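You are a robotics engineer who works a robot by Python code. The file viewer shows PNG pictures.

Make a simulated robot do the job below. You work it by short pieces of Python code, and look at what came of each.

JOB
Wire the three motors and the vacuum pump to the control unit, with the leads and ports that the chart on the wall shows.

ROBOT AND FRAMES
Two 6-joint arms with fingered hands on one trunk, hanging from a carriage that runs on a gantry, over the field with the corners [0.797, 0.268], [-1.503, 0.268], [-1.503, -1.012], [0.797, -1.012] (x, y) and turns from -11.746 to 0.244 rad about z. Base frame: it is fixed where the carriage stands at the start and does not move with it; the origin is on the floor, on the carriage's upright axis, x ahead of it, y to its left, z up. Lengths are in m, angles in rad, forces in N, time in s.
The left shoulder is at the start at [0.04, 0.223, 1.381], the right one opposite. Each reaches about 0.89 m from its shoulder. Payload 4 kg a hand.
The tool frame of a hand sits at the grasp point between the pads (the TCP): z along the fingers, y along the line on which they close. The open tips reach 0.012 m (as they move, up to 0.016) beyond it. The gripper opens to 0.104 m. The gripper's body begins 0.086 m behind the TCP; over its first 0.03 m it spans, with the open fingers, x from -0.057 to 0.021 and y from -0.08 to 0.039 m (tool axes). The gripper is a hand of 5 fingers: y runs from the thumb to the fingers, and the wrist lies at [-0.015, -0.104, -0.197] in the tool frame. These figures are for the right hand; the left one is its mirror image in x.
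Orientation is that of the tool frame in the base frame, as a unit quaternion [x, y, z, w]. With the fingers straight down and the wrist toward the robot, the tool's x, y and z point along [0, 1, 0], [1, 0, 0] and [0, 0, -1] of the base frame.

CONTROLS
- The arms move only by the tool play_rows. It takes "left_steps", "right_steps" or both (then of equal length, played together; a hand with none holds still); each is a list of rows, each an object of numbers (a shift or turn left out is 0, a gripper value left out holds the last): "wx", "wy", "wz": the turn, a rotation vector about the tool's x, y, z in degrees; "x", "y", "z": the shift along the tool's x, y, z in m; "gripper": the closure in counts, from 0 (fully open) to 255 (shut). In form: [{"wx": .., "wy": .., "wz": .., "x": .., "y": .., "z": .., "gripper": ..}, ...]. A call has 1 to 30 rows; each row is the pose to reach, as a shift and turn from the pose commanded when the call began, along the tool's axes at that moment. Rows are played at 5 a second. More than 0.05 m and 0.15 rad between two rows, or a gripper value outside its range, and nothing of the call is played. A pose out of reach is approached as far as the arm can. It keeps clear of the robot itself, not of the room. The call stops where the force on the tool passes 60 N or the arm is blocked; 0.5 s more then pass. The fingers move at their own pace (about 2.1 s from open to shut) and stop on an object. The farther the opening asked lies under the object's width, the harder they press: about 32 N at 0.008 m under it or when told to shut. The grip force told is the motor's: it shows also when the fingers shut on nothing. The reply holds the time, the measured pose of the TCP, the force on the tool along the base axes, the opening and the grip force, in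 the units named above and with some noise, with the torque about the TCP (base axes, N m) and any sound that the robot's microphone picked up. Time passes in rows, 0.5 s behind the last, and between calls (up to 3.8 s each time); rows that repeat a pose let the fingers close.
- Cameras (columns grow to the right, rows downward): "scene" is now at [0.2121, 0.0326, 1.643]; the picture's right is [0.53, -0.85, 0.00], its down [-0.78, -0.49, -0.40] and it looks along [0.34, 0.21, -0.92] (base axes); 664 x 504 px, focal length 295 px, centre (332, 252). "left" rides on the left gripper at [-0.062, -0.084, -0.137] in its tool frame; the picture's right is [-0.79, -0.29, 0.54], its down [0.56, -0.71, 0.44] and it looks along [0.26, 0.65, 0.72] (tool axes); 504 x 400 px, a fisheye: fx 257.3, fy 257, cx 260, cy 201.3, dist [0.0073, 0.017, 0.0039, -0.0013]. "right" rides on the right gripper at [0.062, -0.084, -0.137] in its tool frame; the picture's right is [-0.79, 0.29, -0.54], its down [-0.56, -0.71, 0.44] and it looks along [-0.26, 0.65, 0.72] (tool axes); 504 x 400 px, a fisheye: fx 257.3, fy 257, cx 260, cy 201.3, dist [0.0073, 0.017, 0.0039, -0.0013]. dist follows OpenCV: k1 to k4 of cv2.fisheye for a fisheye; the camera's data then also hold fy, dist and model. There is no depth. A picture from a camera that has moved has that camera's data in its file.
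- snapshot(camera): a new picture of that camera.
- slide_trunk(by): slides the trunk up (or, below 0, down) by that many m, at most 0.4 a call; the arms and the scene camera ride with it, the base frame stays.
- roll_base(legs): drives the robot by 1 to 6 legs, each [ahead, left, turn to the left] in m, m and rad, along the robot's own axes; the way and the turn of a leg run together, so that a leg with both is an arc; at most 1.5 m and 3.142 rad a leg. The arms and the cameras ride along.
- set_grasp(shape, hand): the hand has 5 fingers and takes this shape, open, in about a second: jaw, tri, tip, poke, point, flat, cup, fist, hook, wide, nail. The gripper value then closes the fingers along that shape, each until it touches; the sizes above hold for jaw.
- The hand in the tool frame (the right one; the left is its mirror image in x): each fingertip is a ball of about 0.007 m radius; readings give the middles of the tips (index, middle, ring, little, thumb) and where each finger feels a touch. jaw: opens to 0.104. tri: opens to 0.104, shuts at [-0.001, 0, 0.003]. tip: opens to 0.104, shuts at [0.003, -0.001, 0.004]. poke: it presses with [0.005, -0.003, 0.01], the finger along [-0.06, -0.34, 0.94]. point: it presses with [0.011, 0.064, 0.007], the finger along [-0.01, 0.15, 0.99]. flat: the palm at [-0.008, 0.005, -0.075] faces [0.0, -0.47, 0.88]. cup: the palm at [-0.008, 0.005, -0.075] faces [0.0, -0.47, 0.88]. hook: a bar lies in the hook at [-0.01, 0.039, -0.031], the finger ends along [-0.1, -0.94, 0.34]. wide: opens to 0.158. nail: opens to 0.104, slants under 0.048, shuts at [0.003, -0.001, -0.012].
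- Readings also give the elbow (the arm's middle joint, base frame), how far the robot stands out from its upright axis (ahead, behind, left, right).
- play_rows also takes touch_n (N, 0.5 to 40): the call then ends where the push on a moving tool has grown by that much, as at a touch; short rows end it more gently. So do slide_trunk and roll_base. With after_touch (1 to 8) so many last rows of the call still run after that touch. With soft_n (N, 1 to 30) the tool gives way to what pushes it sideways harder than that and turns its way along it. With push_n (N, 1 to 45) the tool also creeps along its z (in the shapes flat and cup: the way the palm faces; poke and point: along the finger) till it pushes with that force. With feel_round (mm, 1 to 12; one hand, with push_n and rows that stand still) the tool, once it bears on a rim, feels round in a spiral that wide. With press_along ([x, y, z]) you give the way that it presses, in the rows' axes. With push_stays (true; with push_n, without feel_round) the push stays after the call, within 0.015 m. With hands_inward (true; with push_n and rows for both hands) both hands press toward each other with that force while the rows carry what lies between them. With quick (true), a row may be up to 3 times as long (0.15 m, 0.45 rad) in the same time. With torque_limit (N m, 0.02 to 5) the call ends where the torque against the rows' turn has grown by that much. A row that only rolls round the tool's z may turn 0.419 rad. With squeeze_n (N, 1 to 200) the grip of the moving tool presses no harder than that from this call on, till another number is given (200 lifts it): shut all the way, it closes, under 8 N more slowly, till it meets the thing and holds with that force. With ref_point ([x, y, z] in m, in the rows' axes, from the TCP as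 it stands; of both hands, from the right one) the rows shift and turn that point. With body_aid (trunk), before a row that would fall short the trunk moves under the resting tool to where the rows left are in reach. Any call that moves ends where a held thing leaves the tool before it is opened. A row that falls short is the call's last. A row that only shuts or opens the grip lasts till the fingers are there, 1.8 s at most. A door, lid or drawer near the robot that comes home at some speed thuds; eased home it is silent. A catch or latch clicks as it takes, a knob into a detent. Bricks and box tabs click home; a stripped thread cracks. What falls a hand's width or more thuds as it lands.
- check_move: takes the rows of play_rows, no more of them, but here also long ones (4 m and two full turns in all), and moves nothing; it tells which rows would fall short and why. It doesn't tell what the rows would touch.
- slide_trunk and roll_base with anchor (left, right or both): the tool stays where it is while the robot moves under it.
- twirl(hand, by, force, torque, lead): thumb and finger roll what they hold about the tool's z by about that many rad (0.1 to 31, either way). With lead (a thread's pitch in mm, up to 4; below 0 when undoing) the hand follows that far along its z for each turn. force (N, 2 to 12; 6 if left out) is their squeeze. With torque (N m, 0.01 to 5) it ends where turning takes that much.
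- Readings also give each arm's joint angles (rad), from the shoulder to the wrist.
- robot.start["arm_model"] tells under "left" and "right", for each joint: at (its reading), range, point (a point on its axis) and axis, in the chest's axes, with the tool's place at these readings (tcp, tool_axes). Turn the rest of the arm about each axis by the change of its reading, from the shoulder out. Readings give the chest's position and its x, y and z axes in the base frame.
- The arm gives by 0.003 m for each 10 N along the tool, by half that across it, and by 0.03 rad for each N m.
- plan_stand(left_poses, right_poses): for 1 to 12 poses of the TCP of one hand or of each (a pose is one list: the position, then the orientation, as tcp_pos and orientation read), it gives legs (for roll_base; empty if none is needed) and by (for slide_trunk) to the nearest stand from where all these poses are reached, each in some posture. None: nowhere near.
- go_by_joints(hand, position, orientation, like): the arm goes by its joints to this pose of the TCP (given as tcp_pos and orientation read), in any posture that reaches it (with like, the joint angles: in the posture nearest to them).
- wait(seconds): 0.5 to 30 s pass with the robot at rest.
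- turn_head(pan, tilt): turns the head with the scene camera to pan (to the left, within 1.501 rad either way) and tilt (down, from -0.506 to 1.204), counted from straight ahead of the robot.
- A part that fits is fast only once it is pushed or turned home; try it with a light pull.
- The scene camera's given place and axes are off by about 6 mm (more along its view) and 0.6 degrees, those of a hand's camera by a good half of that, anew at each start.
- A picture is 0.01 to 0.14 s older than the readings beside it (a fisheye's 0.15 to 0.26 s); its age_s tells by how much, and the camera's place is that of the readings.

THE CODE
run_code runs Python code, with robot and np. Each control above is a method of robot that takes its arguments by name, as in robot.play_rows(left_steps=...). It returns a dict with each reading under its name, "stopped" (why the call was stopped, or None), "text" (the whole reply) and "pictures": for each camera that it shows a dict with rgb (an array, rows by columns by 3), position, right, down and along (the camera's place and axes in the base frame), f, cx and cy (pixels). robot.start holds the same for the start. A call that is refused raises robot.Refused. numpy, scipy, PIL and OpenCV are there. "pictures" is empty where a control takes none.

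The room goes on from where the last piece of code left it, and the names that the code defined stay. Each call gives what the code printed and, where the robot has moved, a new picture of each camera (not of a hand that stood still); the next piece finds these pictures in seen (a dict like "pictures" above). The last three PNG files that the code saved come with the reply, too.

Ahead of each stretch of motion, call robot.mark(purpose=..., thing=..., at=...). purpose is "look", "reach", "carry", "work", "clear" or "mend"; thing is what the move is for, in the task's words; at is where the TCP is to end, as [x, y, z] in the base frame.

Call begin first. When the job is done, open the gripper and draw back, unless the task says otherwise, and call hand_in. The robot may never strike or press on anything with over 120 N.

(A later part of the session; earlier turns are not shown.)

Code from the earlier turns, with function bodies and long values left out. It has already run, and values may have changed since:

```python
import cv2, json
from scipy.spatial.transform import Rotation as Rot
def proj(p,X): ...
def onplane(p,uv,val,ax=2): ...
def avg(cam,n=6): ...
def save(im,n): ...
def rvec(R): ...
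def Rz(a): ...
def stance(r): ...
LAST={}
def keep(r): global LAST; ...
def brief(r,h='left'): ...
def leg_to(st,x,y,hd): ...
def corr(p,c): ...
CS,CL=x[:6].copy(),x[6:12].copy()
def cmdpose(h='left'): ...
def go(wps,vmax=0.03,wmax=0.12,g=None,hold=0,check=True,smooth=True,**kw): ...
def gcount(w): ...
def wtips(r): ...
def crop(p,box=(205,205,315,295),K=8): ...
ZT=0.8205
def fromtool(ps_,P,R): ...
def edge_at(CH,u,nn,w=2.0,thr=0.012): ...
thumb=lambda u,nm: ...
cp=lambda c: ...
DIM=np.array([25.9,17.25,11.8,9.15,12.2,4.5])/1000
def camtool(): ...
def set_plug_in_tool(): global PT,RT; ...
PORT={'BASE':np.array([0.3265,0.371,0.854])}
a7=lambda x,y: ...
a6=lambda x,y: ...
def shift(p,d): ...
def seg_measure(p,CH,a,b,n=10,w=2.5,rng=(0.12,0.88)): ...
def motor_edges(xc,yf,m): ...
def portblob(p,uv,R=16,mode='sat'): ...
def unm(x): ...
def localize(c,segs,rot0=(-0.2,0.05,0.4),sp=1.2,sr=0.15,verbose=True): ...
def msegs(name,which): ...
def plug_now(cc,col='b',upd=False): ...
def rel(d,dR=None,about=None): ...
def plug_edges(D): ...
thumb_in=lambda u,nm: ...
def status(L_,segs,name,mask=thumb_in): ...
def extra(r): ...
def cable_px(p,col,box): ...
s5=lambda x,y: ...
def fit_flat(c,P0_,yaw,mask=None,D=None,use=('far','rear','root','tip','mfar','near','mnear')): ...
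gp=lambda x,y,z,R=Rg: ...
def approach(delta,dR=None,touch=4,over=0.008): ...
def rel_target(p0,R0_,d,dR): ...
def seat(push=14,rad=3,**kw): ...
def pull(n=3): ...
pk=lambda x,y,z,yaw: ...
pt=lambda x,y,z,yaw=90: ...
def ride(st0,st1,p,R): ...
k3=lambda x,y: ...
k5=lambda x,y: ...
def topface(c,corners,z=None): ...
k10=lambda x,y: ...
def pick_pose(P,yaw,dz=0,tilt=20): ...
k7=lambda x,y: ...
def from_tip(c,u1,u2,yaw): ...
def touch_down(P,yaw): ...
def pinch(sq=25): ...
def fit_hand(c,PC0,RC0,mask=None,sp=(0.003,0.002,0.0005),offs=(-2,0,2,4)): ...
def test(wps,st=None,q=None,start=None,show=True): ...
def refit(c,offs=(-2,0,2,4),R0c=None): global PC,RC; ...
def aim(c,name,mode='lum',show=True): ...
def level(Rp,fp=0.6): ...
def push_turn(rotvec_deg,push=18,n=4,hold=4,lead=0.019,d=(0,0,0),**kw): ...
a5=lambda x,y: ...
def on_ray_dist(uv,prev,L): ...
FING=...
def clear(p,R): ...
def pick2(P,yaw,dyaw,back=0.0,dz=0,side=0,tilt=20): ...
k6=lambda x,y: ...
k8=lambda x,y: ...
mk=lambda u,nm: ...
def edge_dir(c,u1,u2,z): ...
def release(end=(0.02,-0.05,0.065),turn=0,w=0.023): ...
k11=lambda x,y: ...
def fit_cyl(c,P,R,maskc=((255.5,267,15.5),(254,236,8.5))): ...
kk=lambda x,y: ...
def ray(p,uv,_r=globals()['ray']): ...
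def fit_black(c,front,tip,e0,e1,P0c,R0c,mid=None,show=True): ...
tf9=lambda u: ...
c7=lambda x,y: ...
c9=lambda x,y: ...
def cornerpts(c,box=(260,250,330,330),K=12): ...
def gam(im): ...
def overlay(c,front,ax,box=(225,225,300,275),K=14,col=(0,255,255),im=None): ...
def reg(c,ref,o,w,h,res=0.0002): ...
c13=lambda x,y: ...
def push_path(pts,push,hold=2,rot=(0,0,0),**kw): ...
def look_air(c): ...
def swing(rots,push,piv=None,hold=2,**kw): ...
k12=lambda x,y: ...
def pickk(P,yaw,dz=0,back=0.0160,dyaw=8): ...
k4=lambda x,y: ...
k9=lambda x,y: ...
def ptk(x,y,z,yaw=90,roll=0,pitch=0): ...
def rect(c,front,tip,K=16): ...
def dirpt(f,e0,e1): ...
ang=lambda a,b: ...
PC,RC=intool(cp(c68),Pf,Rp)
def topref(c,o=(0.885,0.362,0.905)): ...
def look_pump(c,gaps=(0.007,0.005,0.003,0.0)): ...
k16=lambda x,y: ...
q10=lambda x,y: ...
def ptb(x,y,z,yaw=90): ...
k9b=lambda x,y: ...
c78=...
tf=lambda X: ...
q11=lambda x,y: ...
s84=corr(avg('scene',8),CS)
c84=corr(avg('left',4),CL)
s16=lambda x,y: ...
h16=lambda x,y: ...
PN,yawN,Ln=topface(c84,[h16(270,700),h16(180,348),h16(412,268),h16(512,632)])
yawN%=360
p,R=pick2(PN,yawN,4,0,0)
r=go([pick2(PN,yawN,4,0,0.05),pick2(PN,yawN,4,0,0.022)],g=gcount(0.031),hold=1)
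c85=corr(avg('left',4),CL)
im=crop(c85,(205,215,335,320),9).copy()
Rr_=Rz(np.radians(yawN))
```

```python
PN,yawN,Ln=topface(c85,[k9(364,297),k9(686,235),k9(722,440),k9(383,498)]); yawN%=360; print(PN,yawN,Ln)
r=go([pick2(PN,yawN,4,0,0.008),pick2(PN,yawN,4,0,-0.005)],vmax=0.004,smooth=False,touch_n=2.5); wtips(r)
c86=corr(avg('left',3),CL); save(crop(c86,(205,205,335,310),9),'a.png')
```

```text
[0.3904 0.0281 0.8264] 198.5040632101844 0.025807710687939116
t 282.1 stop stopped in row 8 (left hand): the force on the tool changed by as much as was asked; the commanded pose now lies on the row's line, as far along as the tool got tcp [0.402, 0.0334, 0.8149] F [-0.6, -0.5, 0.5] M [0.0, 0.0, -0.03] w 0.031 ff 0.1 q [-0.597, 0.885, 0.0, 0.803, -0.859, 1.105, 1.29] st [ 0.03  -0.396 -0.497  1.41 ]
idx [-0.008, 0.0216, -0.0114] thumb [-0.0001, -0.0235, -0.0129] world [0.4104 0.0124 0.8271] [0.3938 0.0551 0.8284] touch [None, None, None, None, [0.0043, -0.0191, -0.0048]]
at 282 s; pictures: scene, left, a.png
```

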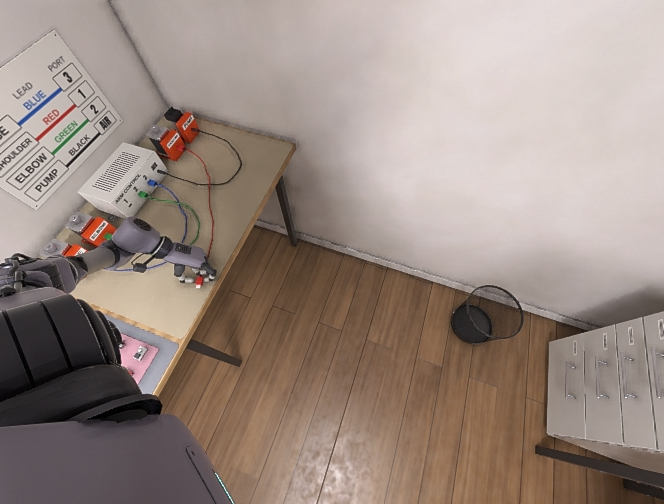

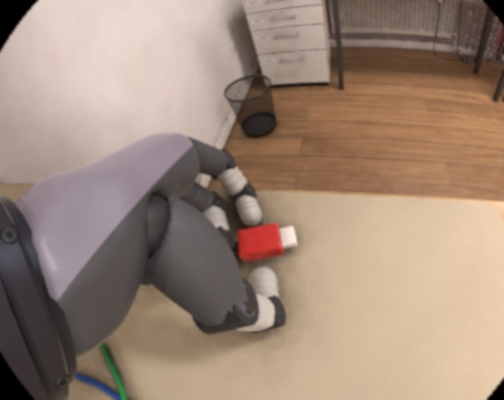

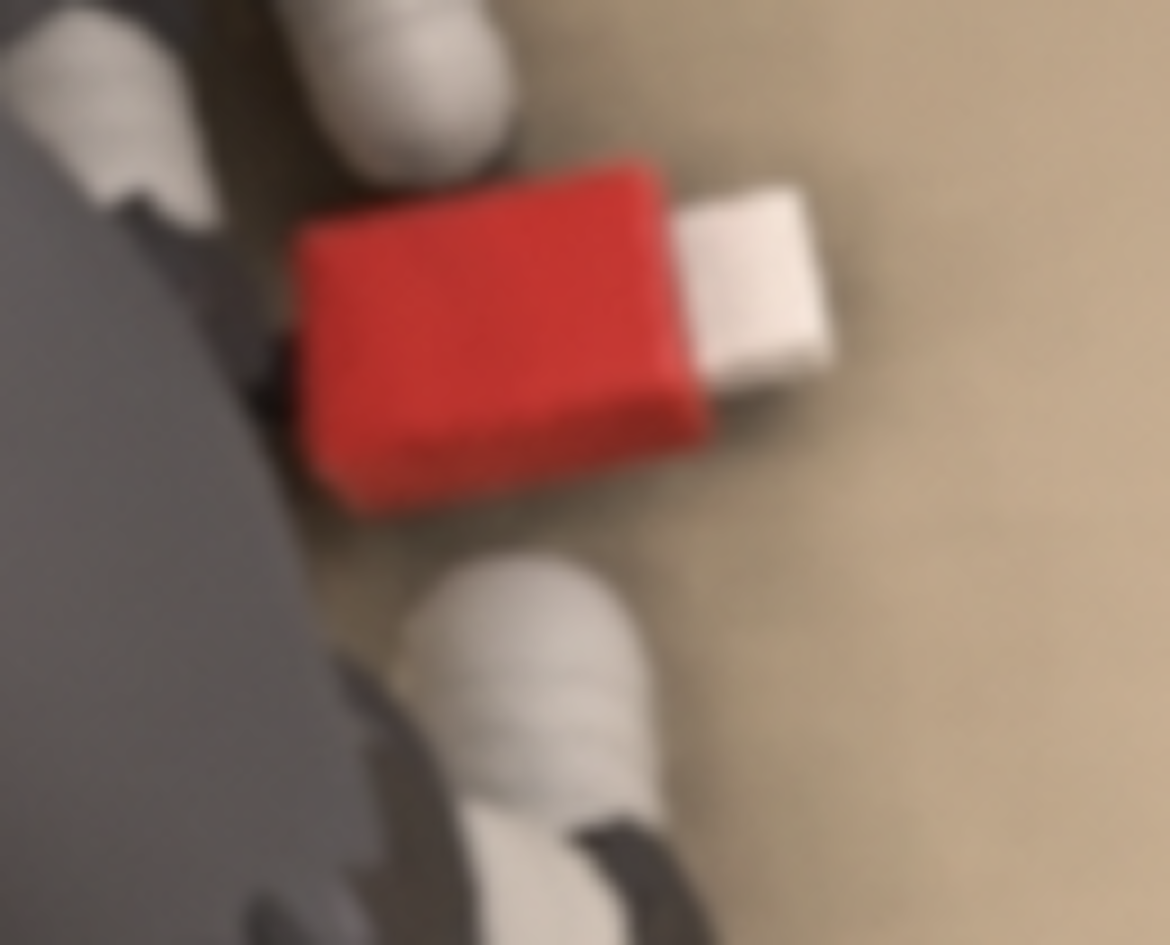

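```python
r=pinch(25)
p_,R_=cmdpose(); st0=stance(LAST)
for z in (0.864,0.868,0.872): print('knuckle outer edge, lateral',(onplane(c78,np.array([270.,315.]),z)-[0.8252,0.3168,0]).round(4))
pre=ptb(0.5463,0.3687-0.045-DIM[3],0.8605,91.5); fin=ptb(0.5463,0.3687,0.8594,92)
res_=[]
for Y1,hx,hy in ((110,0.35,0.11),(130,0.36,0.10),(120,0.34,0.12),(100,0.34,0.12),(140,0.36,0.09)):
  for hz in (0.885,0.895):
    mid_=ptb(hx,hy,hz,Y1); m1,qs=test([(p_+[0,0,0.02],R_),mid_],show=False)
    if m1<0: continue
    for x,y in ((0.22,-0.22),(0.24,-0.22),(0.24,-0.24),(0.22,-0.2)):
        d=np.array([x-st0[0],y-st0[1],0]); m2,qs2=test([pre,fin],st=(x,y,-0.5,1.41),q=qs[-1],start=(mid_[0]+d,mid_[1]),show=False)
        res_.append((round(float(min(m1,m2)),2),round(float(m1),2),round(float(m2),2),Y1,hx,hy,hz,x,y,(mid_[0]+d).round(3).tolist(),[(float(a),b) for a,b in clear(mid_[0]+d,mid_[1])[:1]]))
for a in sorted(res_,key=lambda a:-a[0])[:14]: print(a)
c87=corr(avg('left',4),CL); save(crop(c87,(205,205,335,310),9),'a.png')
```

```text
t 283.7 stop None tcp [0.4003, 0.0345, 0.8152] F [-1.4, 0.1, 4.6] M [0.02, -0.05, -0.02] w 0.0139 ff 3.3 q [-0.59, 0.883, 0.0, 0.794, -0.864, 1.11, 1.288] st [ 0.03  -0.396 -0.497  1.41 ]
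t 284.5 stop None tcp [0.4006, 0.0347, 0.8154] F [-1.8, -0.6, 3.3] M [-0.02, 0.0, 0.0] w 0.0122 ff 24.8 q [-0.59, 0.883, 0.0, 0.794, -0.862, 1.11, 1.288] st [ 0.03  -0.396 -0.497  1.41 ]
idx [-0.0068, 0.0095, -0.0124] thumb [-0.0011, -0.0167, -0.0146] world [0.404  0.0247 0.8288] [0.3957 0.0503 0.8304] touch [[-0.0026, 0.0065, -0.0068], None, None, None, [-0.0043, -0.0126, -0.0079]]
knuckle outer edge, lateral [ 0.0437 -0.0106  0.864 ]
knuckle outer edge, lateral [ 0.0447 -0.01    0.868 ]
knuckle outer edge, lateral [ 0.0457 -0.0093  0.872 ]
(0.41, 0.41, 0.42, 140, 0.36, 0.09, 0.895, 0.22, -0.22, [0.557, 0.257, 0.884], [(65.1, ('thumb', 'unit'))])
(0.41, 0.41, 0.45, 140, 0.36, 0.09, 0.895, 0.24, -0.22, [0.577, 0.257, 0.884], [(65.1, ('thumb', 'unit'))])
(0.41, 0.41, 0.44, 140, 0.36, 0.09, 0.895, 0.24, -0.24, [0.577, 0.237, 0.884], [(84.9, ('thumb', 'unit'))])
(0.41, 0.41, 0.42, 140, 0.36, 0.09, 0.895, 0.22, -0.2, [0.557, 0.277, 0.884], [(45.4, ('thumb', 'unit'))])
(0.39, 0.39, 0.46, 110, 0.35, 0.11, 0.895, 0.22, -0.22, [0.541, 0.275, 0.884], [(68.8, ('thumb', 'unit'))])
(0.39, 0.39, 0.48, 110, 0.35, 0.11, 0.895, 0.24, -0.22, [0.561, 0.275, 0.884], [(68.8, ('thumb', 'unit'))])
(0.39, 0.39, 0.45, 110, 0.35, 0.11, 0.895, 0.24, -0.24, [0.561, 0.255, 0.884], [(88.8, ('thumb', 'unit'))])
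(0.39, 0.39, 0.45, 110, 0.35, 0.11, 0.895, 0.22, -0.2, [0.541, 0.295, 0.884], [(48.8, ('thumb', 'unit'))])
(0.39, 0.39, 0.43, 130, 0.36, 0.1, 0.895, 0.22, -0.22, [0.555, 0.266, 0.884], [(63.5, ('thumb', 'unit'))])
(0.39, 0.39, 0.44, 130, 0.36, 0.1, 0.895, 0.24, -0.22, [0.575, 0.266, 0.884], [(63.5, ('thumb', 'unit'))])
(0.39, 0.39, 0.44, 130, 0.36, 0.1, 0.895, 0.24, -0.24, [0.575, 0.246, 0.884], [(83.5, ('thumb', 'unit'))])
(0.39, 0.39, 0.43, 130, 0.36, 0.1, 0.895, 0.22, -0.2, [0.555, 0.286, 0.884], [(43.5, ('thumb', 'unit'))])
(0.39, 0.39, 0.47, 120, 0.34, 0.12, 0.895, 0.22, -0.22, [0.533, 0.285, 0.884], [(51.7, ('thumb', 'unit'))])
(0.39, 0.39, 0.46, 120, 0.34, 0.12, 0.895, 0.24, -0.22, [0.553, 0.285, 0.884], [(51.7, ('thumb', 'unit'))])
at 285 s; pictures: scene, left, a.png
```

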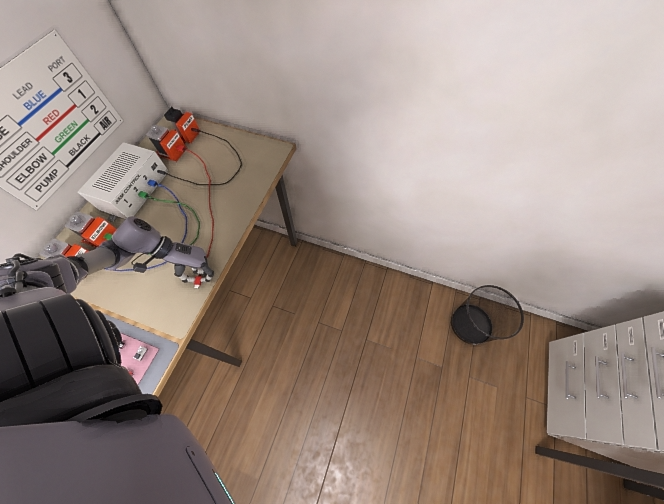

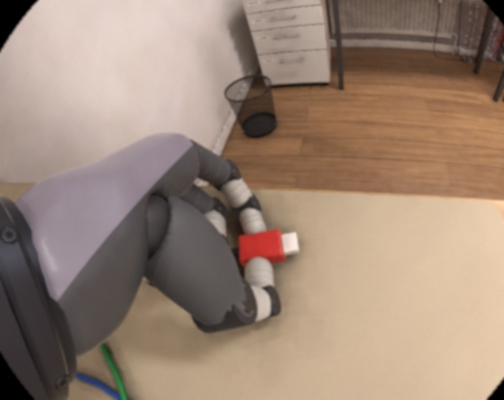

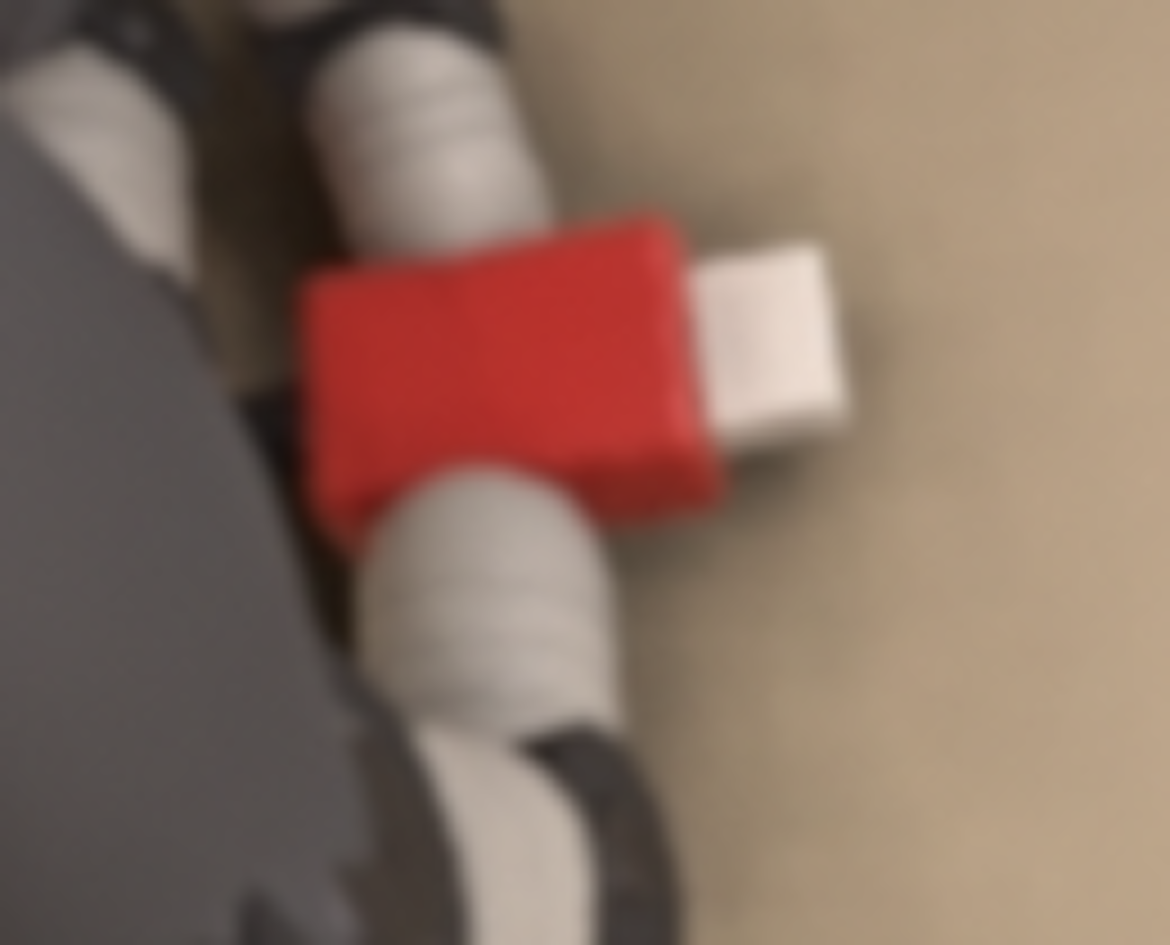

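```python
pre=ptb(0.5463,0.3687-0.048-DIM[3],0.8605,91.5)
robot.mark(purpose="carry",thing="red lead to port 1",at=pre[0].tolist())
r=go([(p_+[0,0,0.02],R_),ptb(0.35,0.11,0.895,110)],g=255); wtips(r)
if r['stopped'] is None and r['left_width']>0.008:
    r=keep(robot.roll_base(legs=[leg_to(stance(LAST),0.23,-0.22,-0.5)])); brief(r); extra(r)
    if r['stopped'] is None:
        r=go([pre],vmax=0.02,hold=1); wtips(r)
        c88=corr(avg('left',6),CL)
        uv=proj(c88,PORT['1']); print(uv)
        im=crop(c88,(220,150,420,330),6).copy(); cv2.drawMarker(im,tuple(np.round((uv-[220,150]+.5)*6-.5).astype(int).tolist()),(255,0,0),cv2.MARKER_CROSS,14,1); save(im,'a.png')
```

```text
t 288.4 stop None tcp [0.3542, 0.0984, 0.8826] F [1.5, 1.0, -1.1] M [-0.01, 0.0, 0.08] w 0.0112 ff 18.6 q [-0.653, 1.134, 0.0, 1.107, -1.628, 1.536, 0.559] st [ 0.03  -0.396 -0.497  1.41 ]
idx [-0.0068, 0.0095, -0.0124] thumb [-0.0017, -0.0167, -0.013] world [0.345  0.0952 0.8966] [0.3702 0.104  0.8954] touch [[-0.0045, 0.0057, -0.0089], None, None, None, [-0.0002, -0.0132, -0.0118]]
t 290.4 stop None tcp [0.5548, 0.2717, 0.8818] F [0.0, -0.3, 0.5] M [0.02, 0.0, -0.01] w 0.0109 ff 11.7 q [-0.654, 1.134, 0.0, 1.108, -1.627, 1.536, 0.559] st [ 0.23  -0.219 -0.5    1.41 ]
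[]
t 291.7 stop None tcp [0.5456, 0.3014, 0.8509] F [0.5, 0.2, -0.7] M [0.03, 0.0, -0.01] w 0.0109 ff 11.8 q [-0.616, 1.059, 0.0, 1.107, -1.916, 1.51, 0.34] st [ 0.231 -0.22  -0.5    1.409]
idx [-0.0068, 0.0095, -0.0124] thumb [0.0002, -0.0171, -0.0126] world [0.536  0.3014 0.865 ] [0.5633 0.3002 0.8625] touch [[-0.005, 0.0052, -0.0098], None, None, None, [-0.0023, -0.0122, -0.0119]]
[364.0625 224.6419]
at 292 s; pictures: scene, right, left, a.png
```

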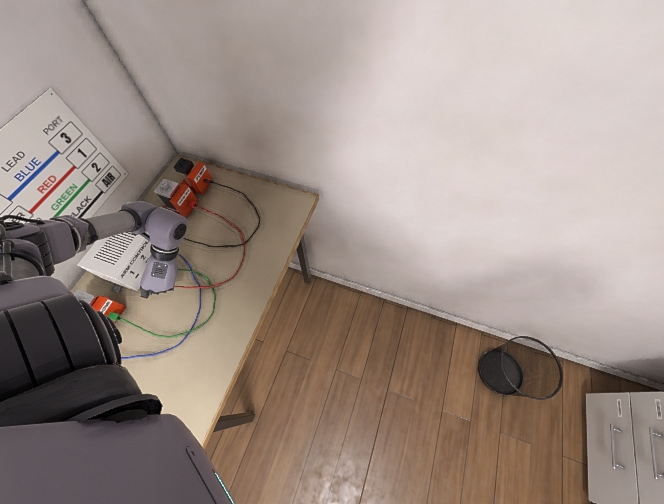

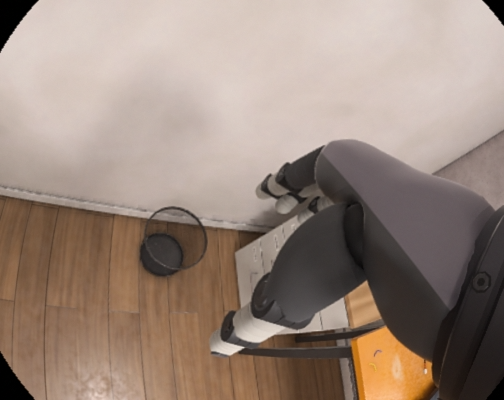

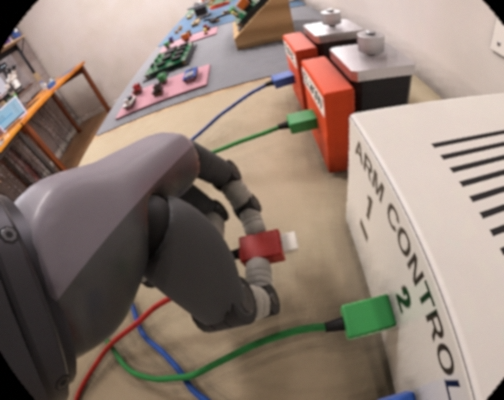

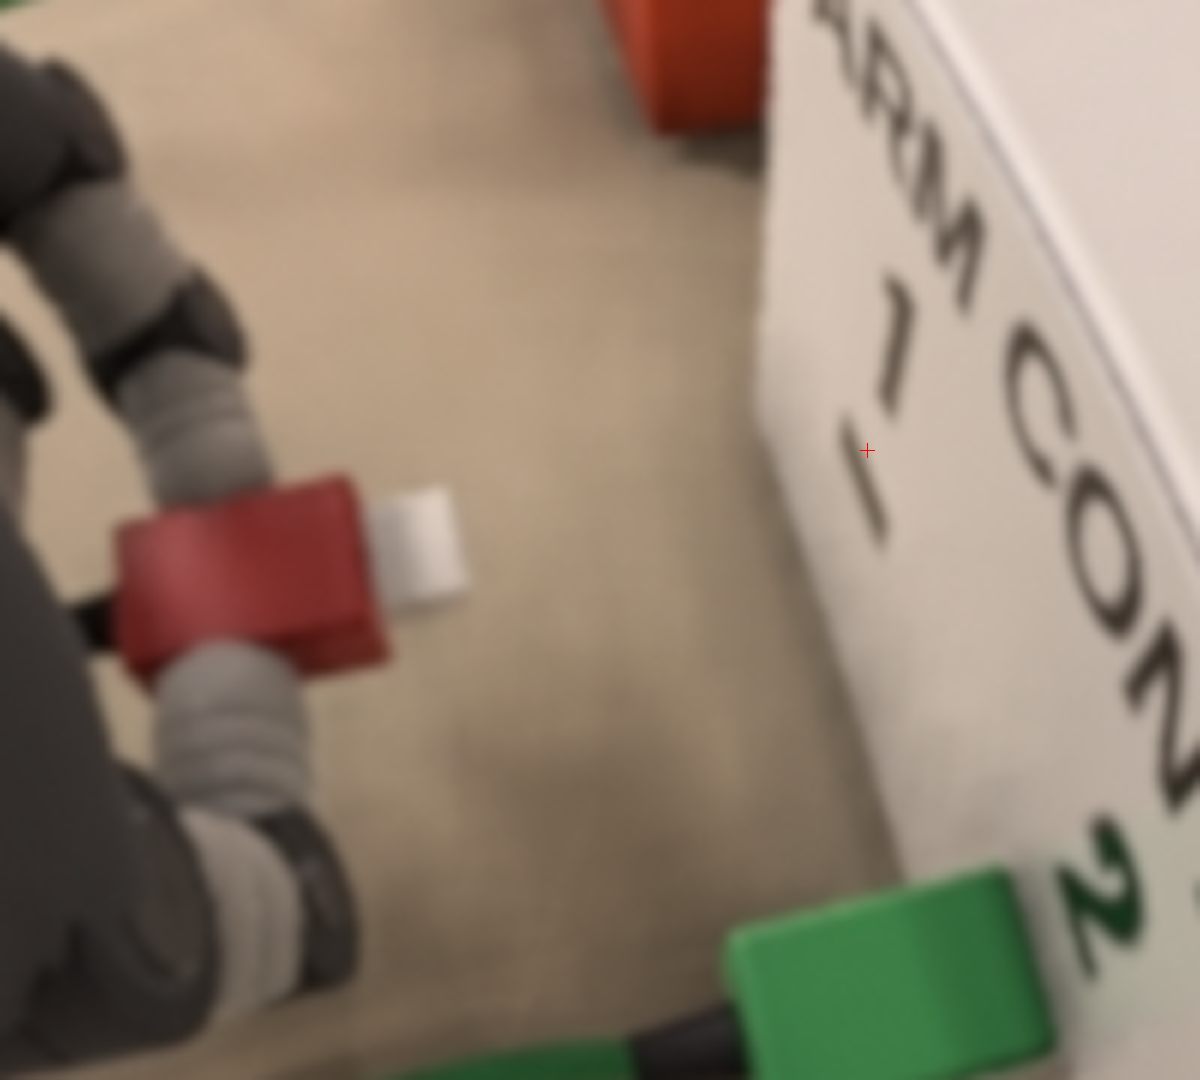

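```python
o=refit(c88,offs=(0,2,4,6))
c6=lambda x,y:np.array([(x+.5)/6-.5+220,(y+.5)/6-.5+150])
PORT['1']=onplane(c88,c6(866,484),0.8587)
port,tip,Rp,pz=aim(c88,'1','lum',show=False)
def boxover(c,Pp,Rp,box,K=14):
    im=crop(c,box,K).copy(); tf=lambda X:tuple(np.round((proj(c,X)-box[:2]+.5)*K-.5).astype(int).tolist())
    for (x0,x1,w,h) in ((-DIM[0],0,DIM[1],DIM[2]),(0,DIM[3],DIM[4],DIM[5])):
        V={(a,b,c_):Pp+Rp@[(x0,x1)[a],(b-.5)*w,(c_-.5)*h] for a in (0,1) for b in (0,1) for c_ in (0,1)}
        for k1 in V:
            for k2 in V:
                if k1<k2 and sum(x!=y for x,y in zip(k1,k2))==1: cv2.line(im,tf(V[k1]),tf(V[k2]),(0,255,255),1)
    return im
Pp,Rp=fromtool(cp(c88),PC,RC); save(boxover(c88,Pp,Rp,(228,220,308,275)),'b.png')
save(boxover(c88,np.array([port[0]+0.0525,port[1]-0.001,0.8587]),Rz(np.pi/2),(330,285,410,345)),'a.png')
print('unit corner',onplane(c88,c6(757,410),ZT).round(4),'elbow corner',onplane(c88,c6(655,135),ZT).round(4))
```

```text
fit: off 4 [-0.94  0.27 -0.04 -1.2  -2.31 -1.34] sd 0.28 P [0.5476 0.315  0.8606] ypr [90.1 -2.2 -1.1]
port px [363.9 230.3] [363.4 229.8] port [0.5501 0.3669 0.8587] tip [0.5476 0.3241 0.8609] ypr [90.1 -2.2 -1.1] pinch z 0.8637 0.8641
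unit corner [0.5149 0.3676 0.8205] elbow corner [0.4613 0.368  0.8205]
at 292 s; pictures: b.png, a.png
```

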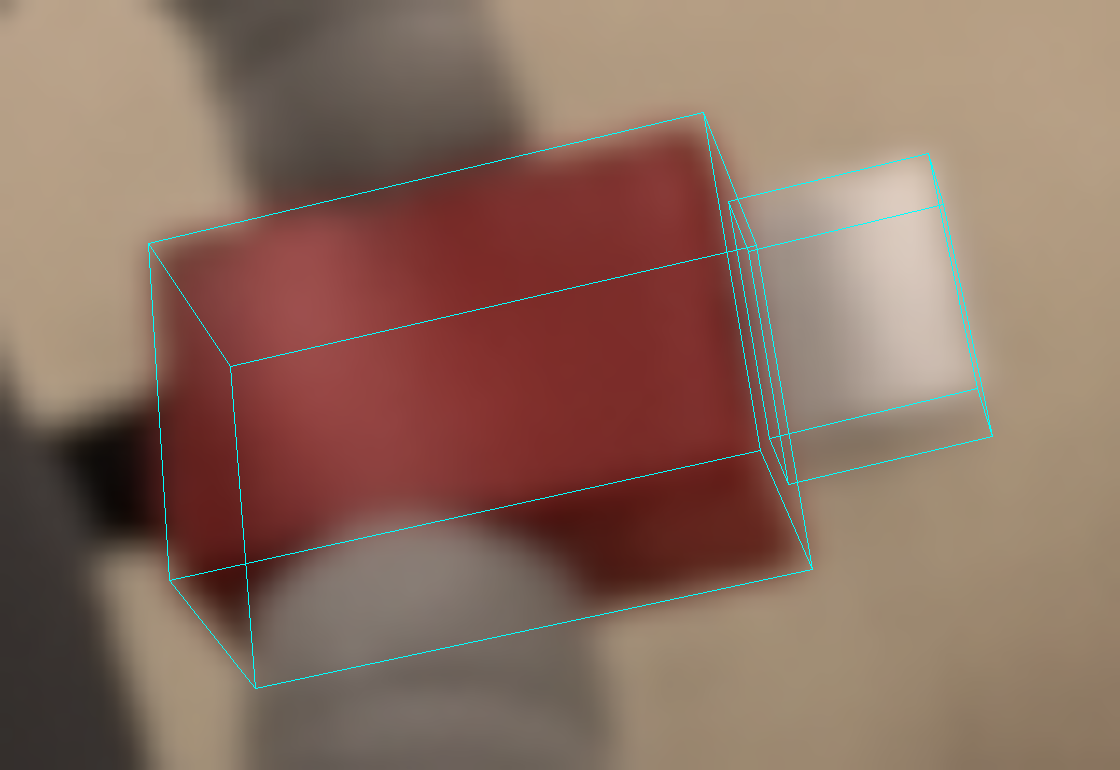

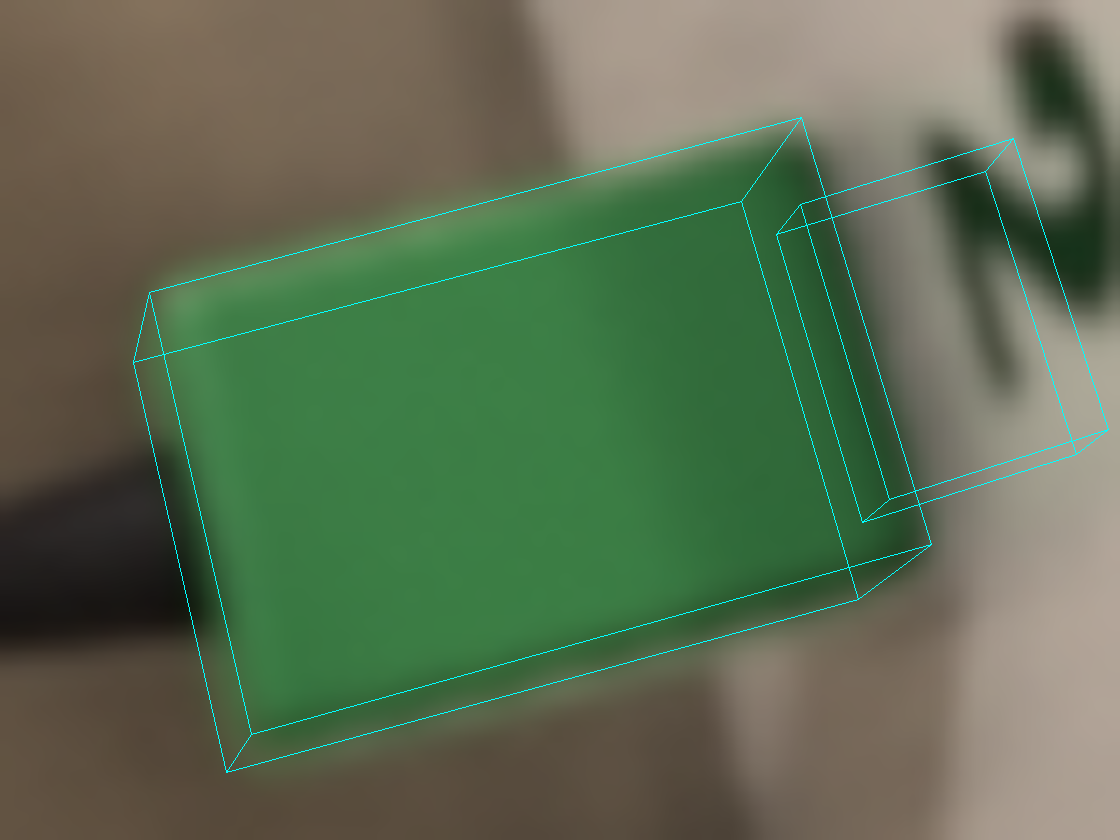

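```python
dR=Rot.from_euler('ZYX',[90.3,0.3,-0.8],degrees=True).as_matrix()@Rp.T
delta=np.array([0.5503,0.3669,0.8593])-(tip+[0,0,0.0003]); print(delta,np.degrees(rvec(dR)))
robot.mark(purpose="work",thing="red lead into port 1",at=(cmdpose()[0]+delta+[0,DIM[3],0]).tolist())
r=approach(delta,dR,touch=4,over=0.009); wtips(r)
c89=corr(avg('left',6),CL); save(crop(c89,(220,190,340,340),8),'a.png')
gr1=onplane(c88,np.array([433.,146]),0.922); print(gr1,reg(c89,c88,gr1-[0.012,0.012,0],0.04,0.035),reg(c89,c88,np.array([0.503,0.36,0.922]),0.035,0.035))
```

```text
[ 0.0027  0.0428 -0.0019] [-2.4539  0.2961  0.192 ]
t 295.1 stop stopped in row 15 (left hand): the force on the tool changed by as much as was asked; the commanded pose now lies on the row's line, as far along as the tool got tcp [0.5455, 0.3439, 0.8488] F [-1.2, 0.6, 0.5] M [-0.01, -0.04, -0.01] w 0.0101 ff 24.7 q [-0.597, 1.066, 0.0, 0.932, -1.873, 1.48, 0.152] st [ 0.231 -0.22  -0.5    1.409]
["stopped in row 15 (left hand): the force on the tool changed by as much as was asked; the commanded pose now lies on the row's line, as far along as the tool got"]
past expected mouth (mm) [-2.8  0.2 -1.2]
idx [-0.0071, 0.0101, -0.0119] thumb [0.0, -0.0156, -0.013] world [0.5352 0.3447 0.8625] [0.5618 0.3431 0.8609] touch [[-0.0022, 0.0059, -0.0083], None, None, None, [-0.0026, -0.0126, -0.0092]]
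[0.5523 0.3962 0.922 ] (array([-1.2,  0.2]), 1.0) (array([-0.6,  1.6]), 0.92)
at 295 s; pictures: scene, left, a.png
```

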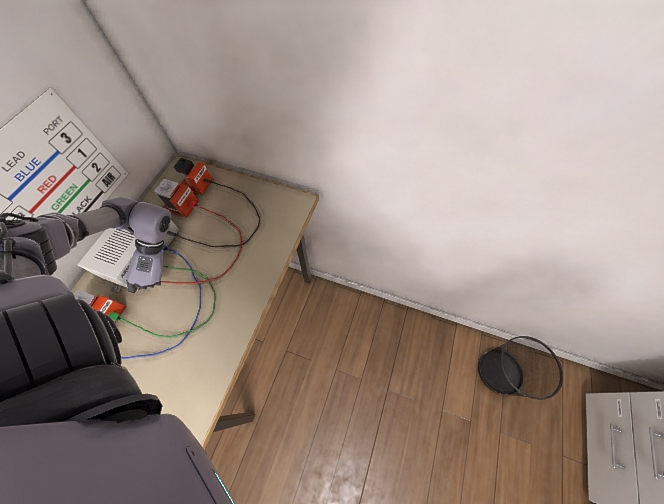

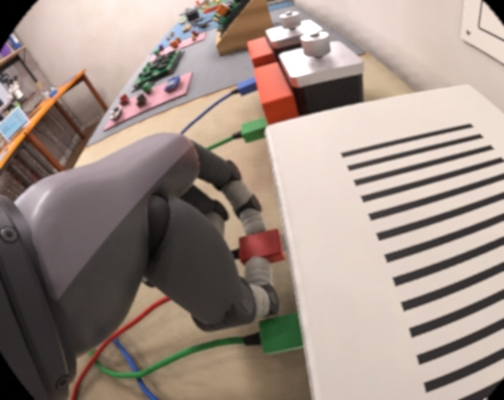

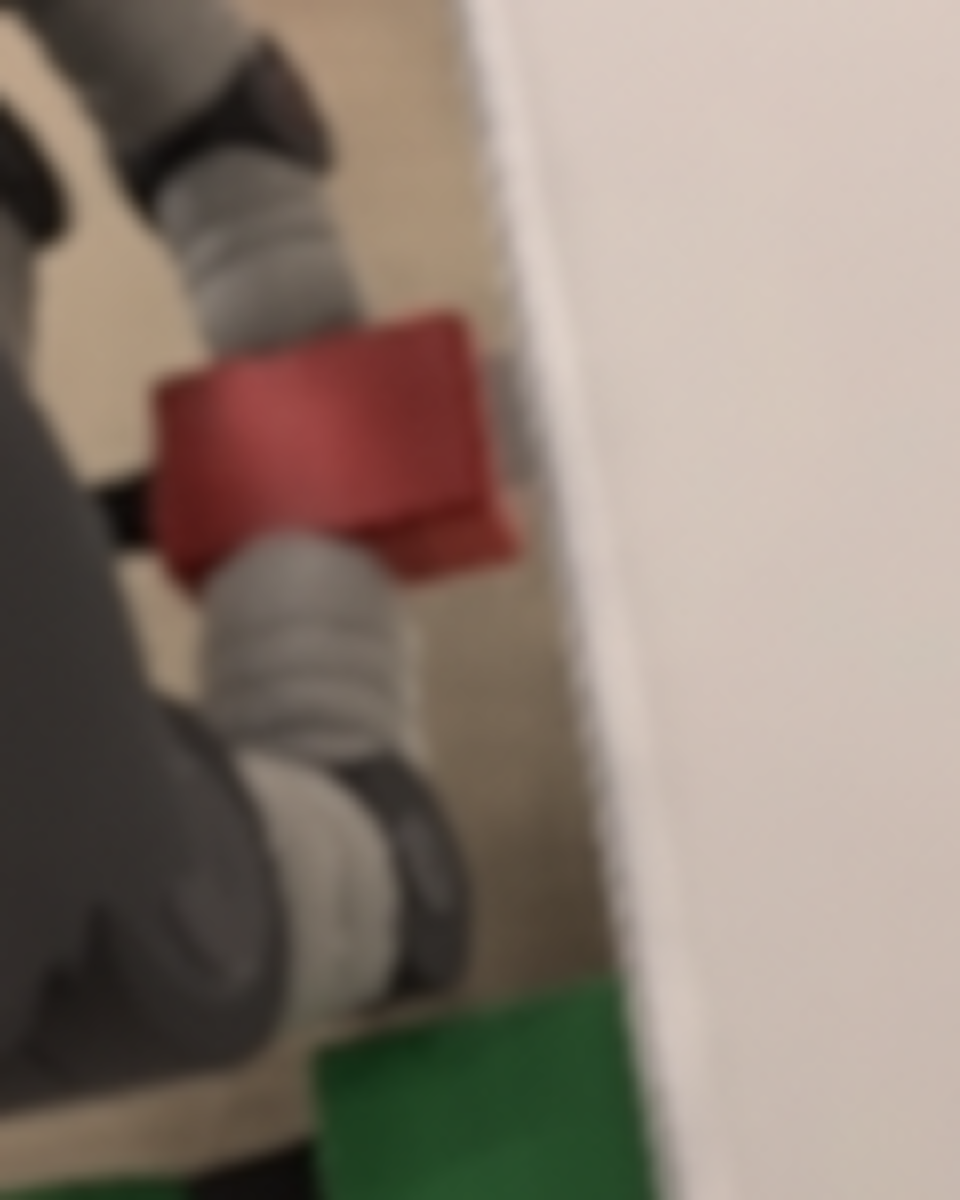

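```python
e8=lambda x,y:np.array([(x+.5)/8-.5+220,(y+.5)/8-.5+190])
g0=onplane(c89,e8(313,1045),0.8646); g1=onplane(c89,e8(615,973),0.8646); print('green left edge',g0,g1)
g88=[onplane(c88,c6(*u),0.8646) for u in ((728,935),(1003,866))]; print('in c88',g88)
PC88,RC88=PC.copy(),RC.copy()
o=fit_hand(c89,PC88,RC88,sp=(0.003,0.002,0.00012),offs=(-1,0,1)); Pp,Rp=o[0],o[1]; tip=Pp+Rp[:,0]*DIM[3]
sh=(g0+g1)/2-(g88[0]+g88[1])/2; slot=np.array([0.5501+sh[0],0.3669+g0[1]-g88[0][1],0.8587]); print('slot',slot,'tip',tip)
save(boxover(c89,Pp,Rp,(228,220,308,275)),'b.png')
p_,R_=cmdpose(); t=LAST['left_touch']; print('contact mid',p_+R_@((np.array(t[0])+t[4])/2), 'cam vs tcp',c89['position']-(p_+R_@camtool()[0]))
```

```text
green left edge [0.5947 0.3401 0.8646] [0.5934 0.3604 0.8646]
in c88 [array([0.5941, 0.3404, 0.8646]), array([0.5945, 0.3658, 0.8646])]
fit: off 1 [-2.01  0.42 -0.07  0.08 -8.47 -4.54] sd 0.65 P [0.548  0.3567 0.8582] ypr [85.9 -8.2 -0.6]
slot [0.5498 0.3666 0.8587] tip [0.5486 0.3657 0.8595]
contact mid [0.549  0.3441 0.8578] cam vs tcp [ 0.0007 -0.0006 -0.0011]
at 295 s; pictures: b.png
```

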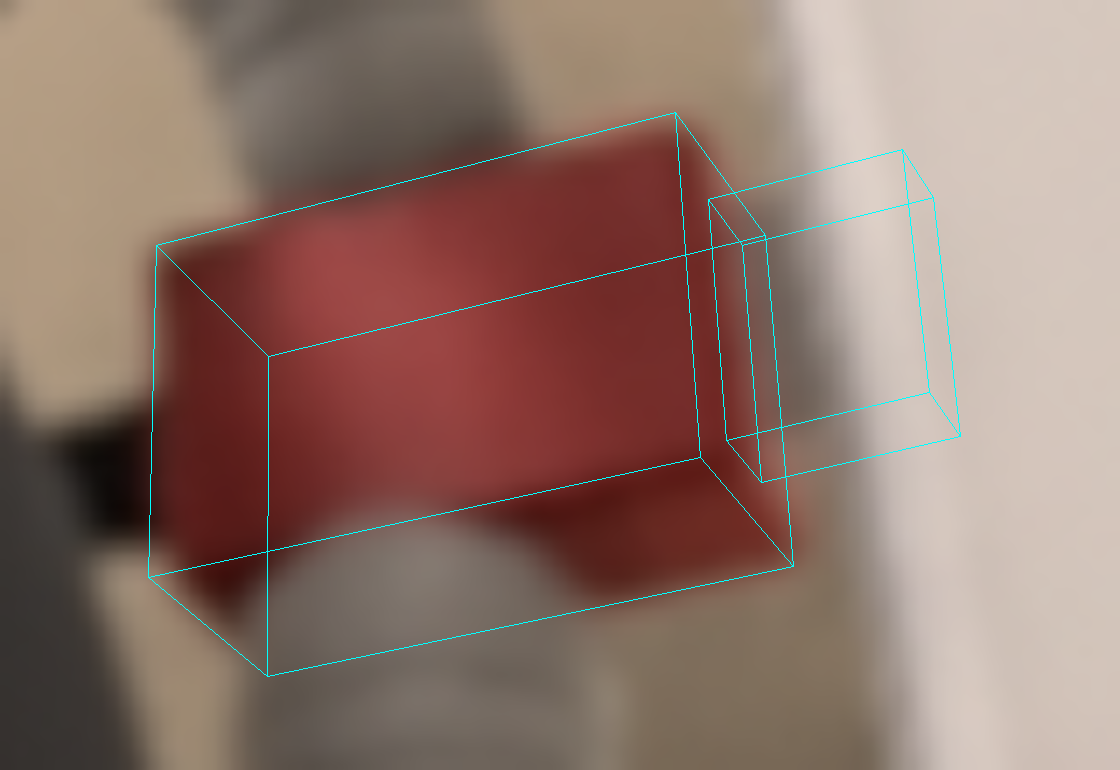

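```python
r=push_path([(0.6,0),(1.2,0.3),(1.4,1.0),(1.3,1.7),(1.2,2.0),(1.1,1.0),(1.1,0),(1.1,-1.0),(1.1,-1.8),(1.1,-1.0),(1.1,0.2)],3.5,hold=1)
c90=corr(avg('left',6),CL); save(crop(c90,(220,190,340,340),8),'a.png')
print(reg(c90,c89,gr1-[0.012,0.012,0],0.04,0.035),reg(c90,c89,np.array([0.503,0.36,0.922]),0.035,0.035))
```

```text
t 297.8 stop None tcp [0.5462, 0.3446, 0.8482] F [-2.5, -2.4, -0.5] M [0.02, -0.02, 0.03] w 0.0105 ff 24.7 q [-0.592, 1.066, 0.0, 0.922, -1.874, 1.48, 0.143] st [ 0.231 -0.22  -0.5    1.409]
idx [-0.0068, 0.0112, -0.011] thumb [0.0, -0.0156, -0.013] world [0.5348 0.3452 0.861 ] [0.5625 0.3438 0.8603] touch [[-0.0043, 0.0049, -0.0085], None, None, None, [-0.0019, -0.0113, -0.0088]]
[]
mean F None
moved [ 0.7  0.7 -0.6] turned [0. 0. 0.]
(array([-1.6,  0.8]), 0.99) (array([-2.4,  0.6]), 0.99)
at 298 s; pictures: scene, a.png
```

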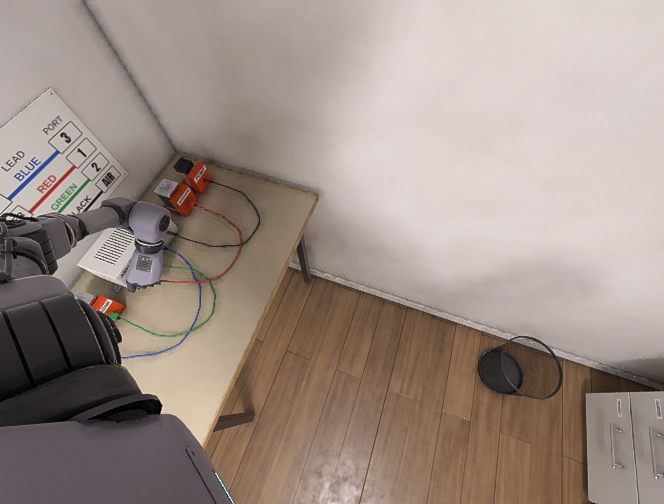

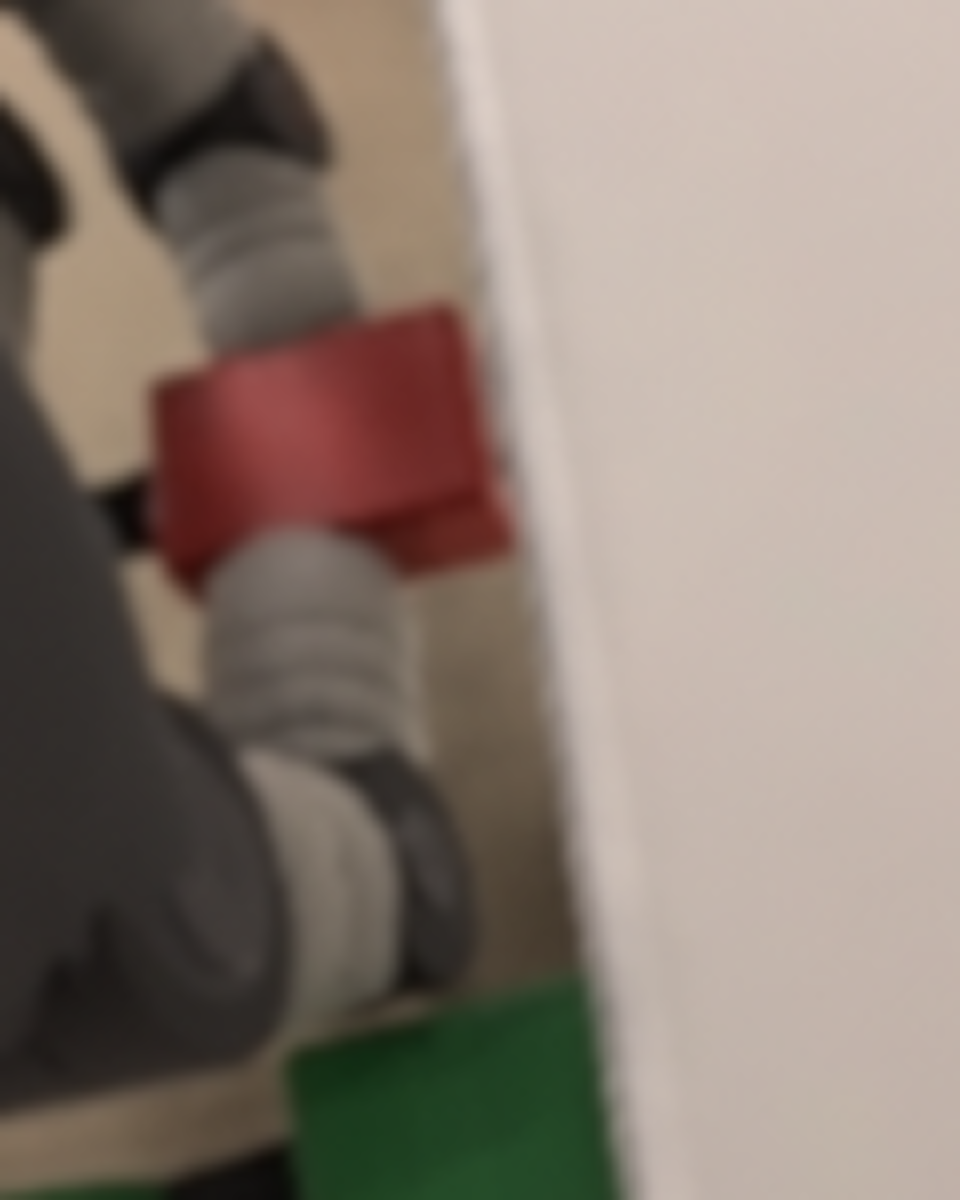

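```python
r=push_path([(-0.4,0.2),(-0.8,0.4),(-0.9,0.7),(-0.9,1.0),(-0.8,1.2),(-0.6,1.2)],14,hold=4,squeeze_n=30)
c91=corr(avg('left',6),CL); save(crop(c91,(220,190,340,340),8),'a.png')
print(reg(c91,c89,gr1-[0.012,0.012,0],0.04,0.035),reg(c91,c89,np.array([0.503,0.36,0.922]),0.035,0.035))
```

```text
t 299.9 stop None tcp [0.5469, 0.3495, 0.8481] F [-3.9, -12.1, 1.1] M [0.09, -0.12, -0.06] w 0.0103 ff 29.7 q [-0.592, 1.07, 0.0, 0.899, -1.866, 1.475, 0.119] st [ 0.23  -0.22  -0.5    1.411]
idx [-0.0068, 0.0112, -0.011] thumb [0.0016, -0.0162, -0.0135] world [0.5355 0.3502 0.8609] [0.5641 0.3472 0.8601] touch [[-0.0029, 0.0066, -0.0068], None, None, None, [-0.0008, -0.0109, -0.0086]]
[]
mean F [-3.21, -11.91, 1.09]
moved [ 0.7  4.9 -0.1] turned [-0.3 -0.  -0.1]
(array([-1. ,  0.2]), 0.99) (array([-1.6,  0.2]), 0.96)
at 300 s; pictures: scene, left, a.png
```

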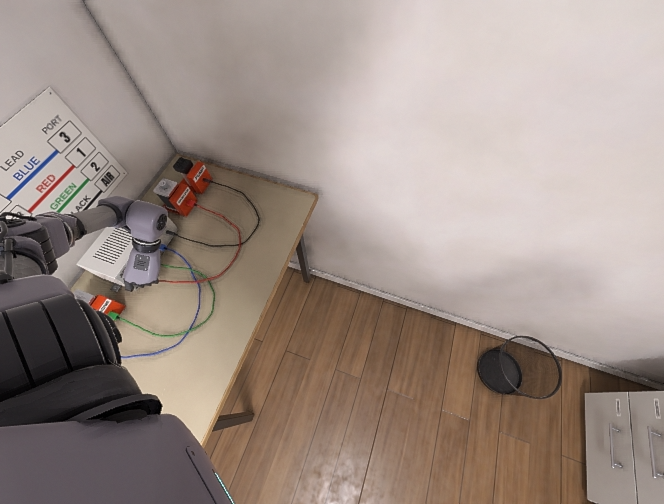

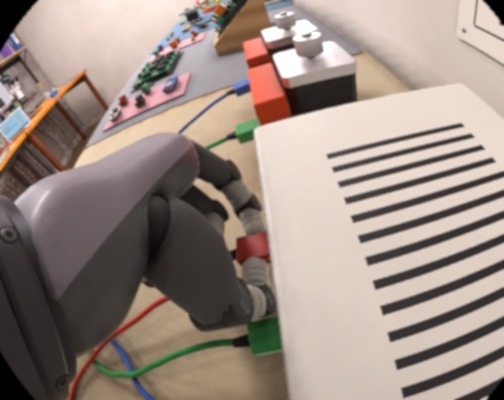

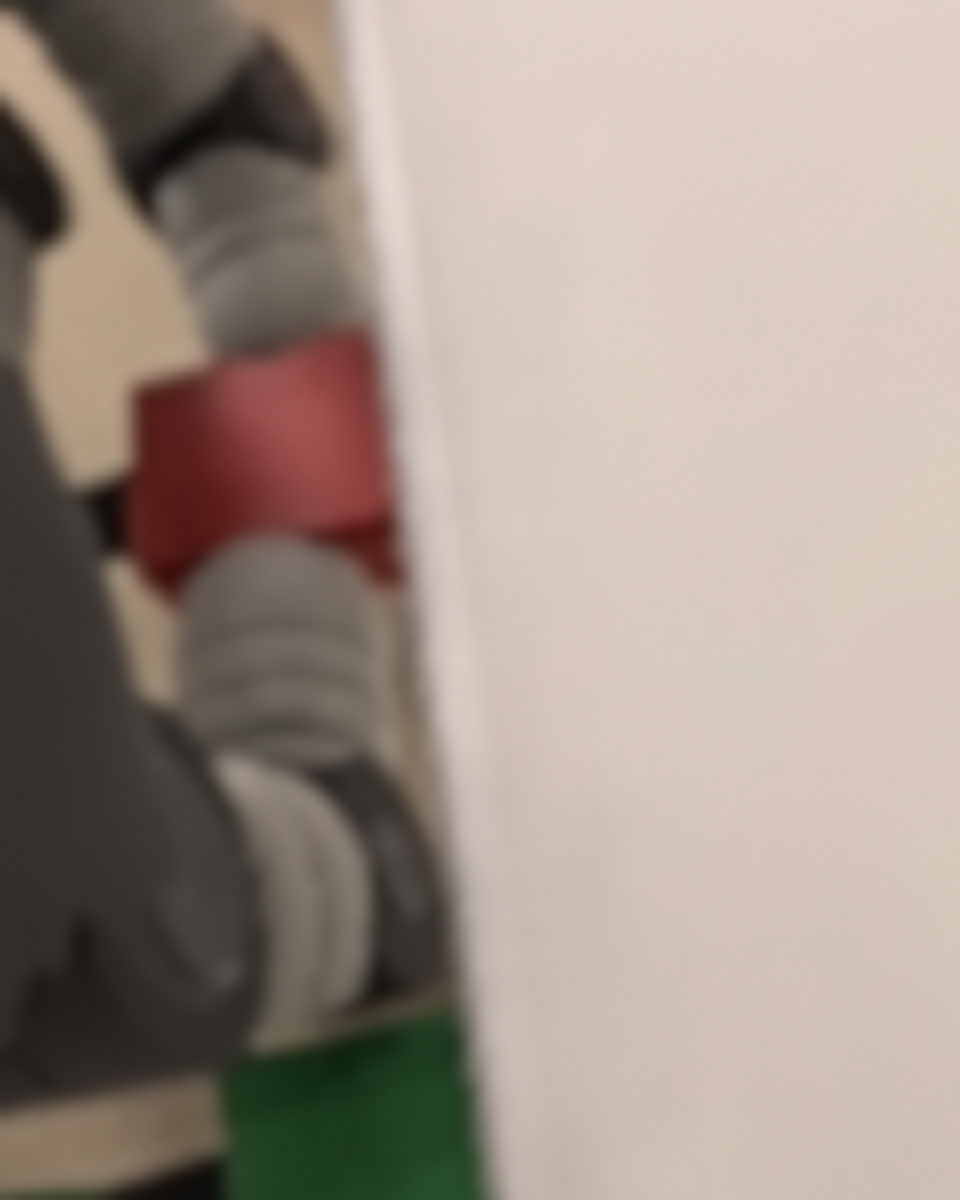

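```python
for nm,c,rr,rf,gg,gf in (('c89',c89,(155,385),(460,308),(313,1045),(615,973)),('c90',c90,(152,383),(452,298),(288,1050),(575,975)),('c91',c91,(133,388),(362,328),(220,1070),(455,1010))):
    a,b,g,h=[onplane(c,e8(*u),0.8646) for u in (rr,rf,gg,gf)]; print(nm,'green-red rear corner (mm)',((g-a)*1000).round(1),'red yaw',round(ang(a,b),1),'green yaw',round(ang(g,h),1))
p_,R_=cmdpose(); t=LAST['left_touch']; print('contact mid',p_+R_@((np.array(t[0])+t[4])/2))
```

```text
c89 green-red rear corner (mm) [53.8  7.6  0. ] red yaw 91.2 green yaw 93.6
c90 green-red rear corner (mm) [54.3  6.2  0. ] red yaw 93.2 green yaw 95.1
c91 green-red rear corner (mm) [55.1  3.1  0. ] red yaw 91.9 green yaw 95.6
contact mid [0.5493 0.3493 0.856 ]
at 300 s; pictures: none, as the robot has not moved
```

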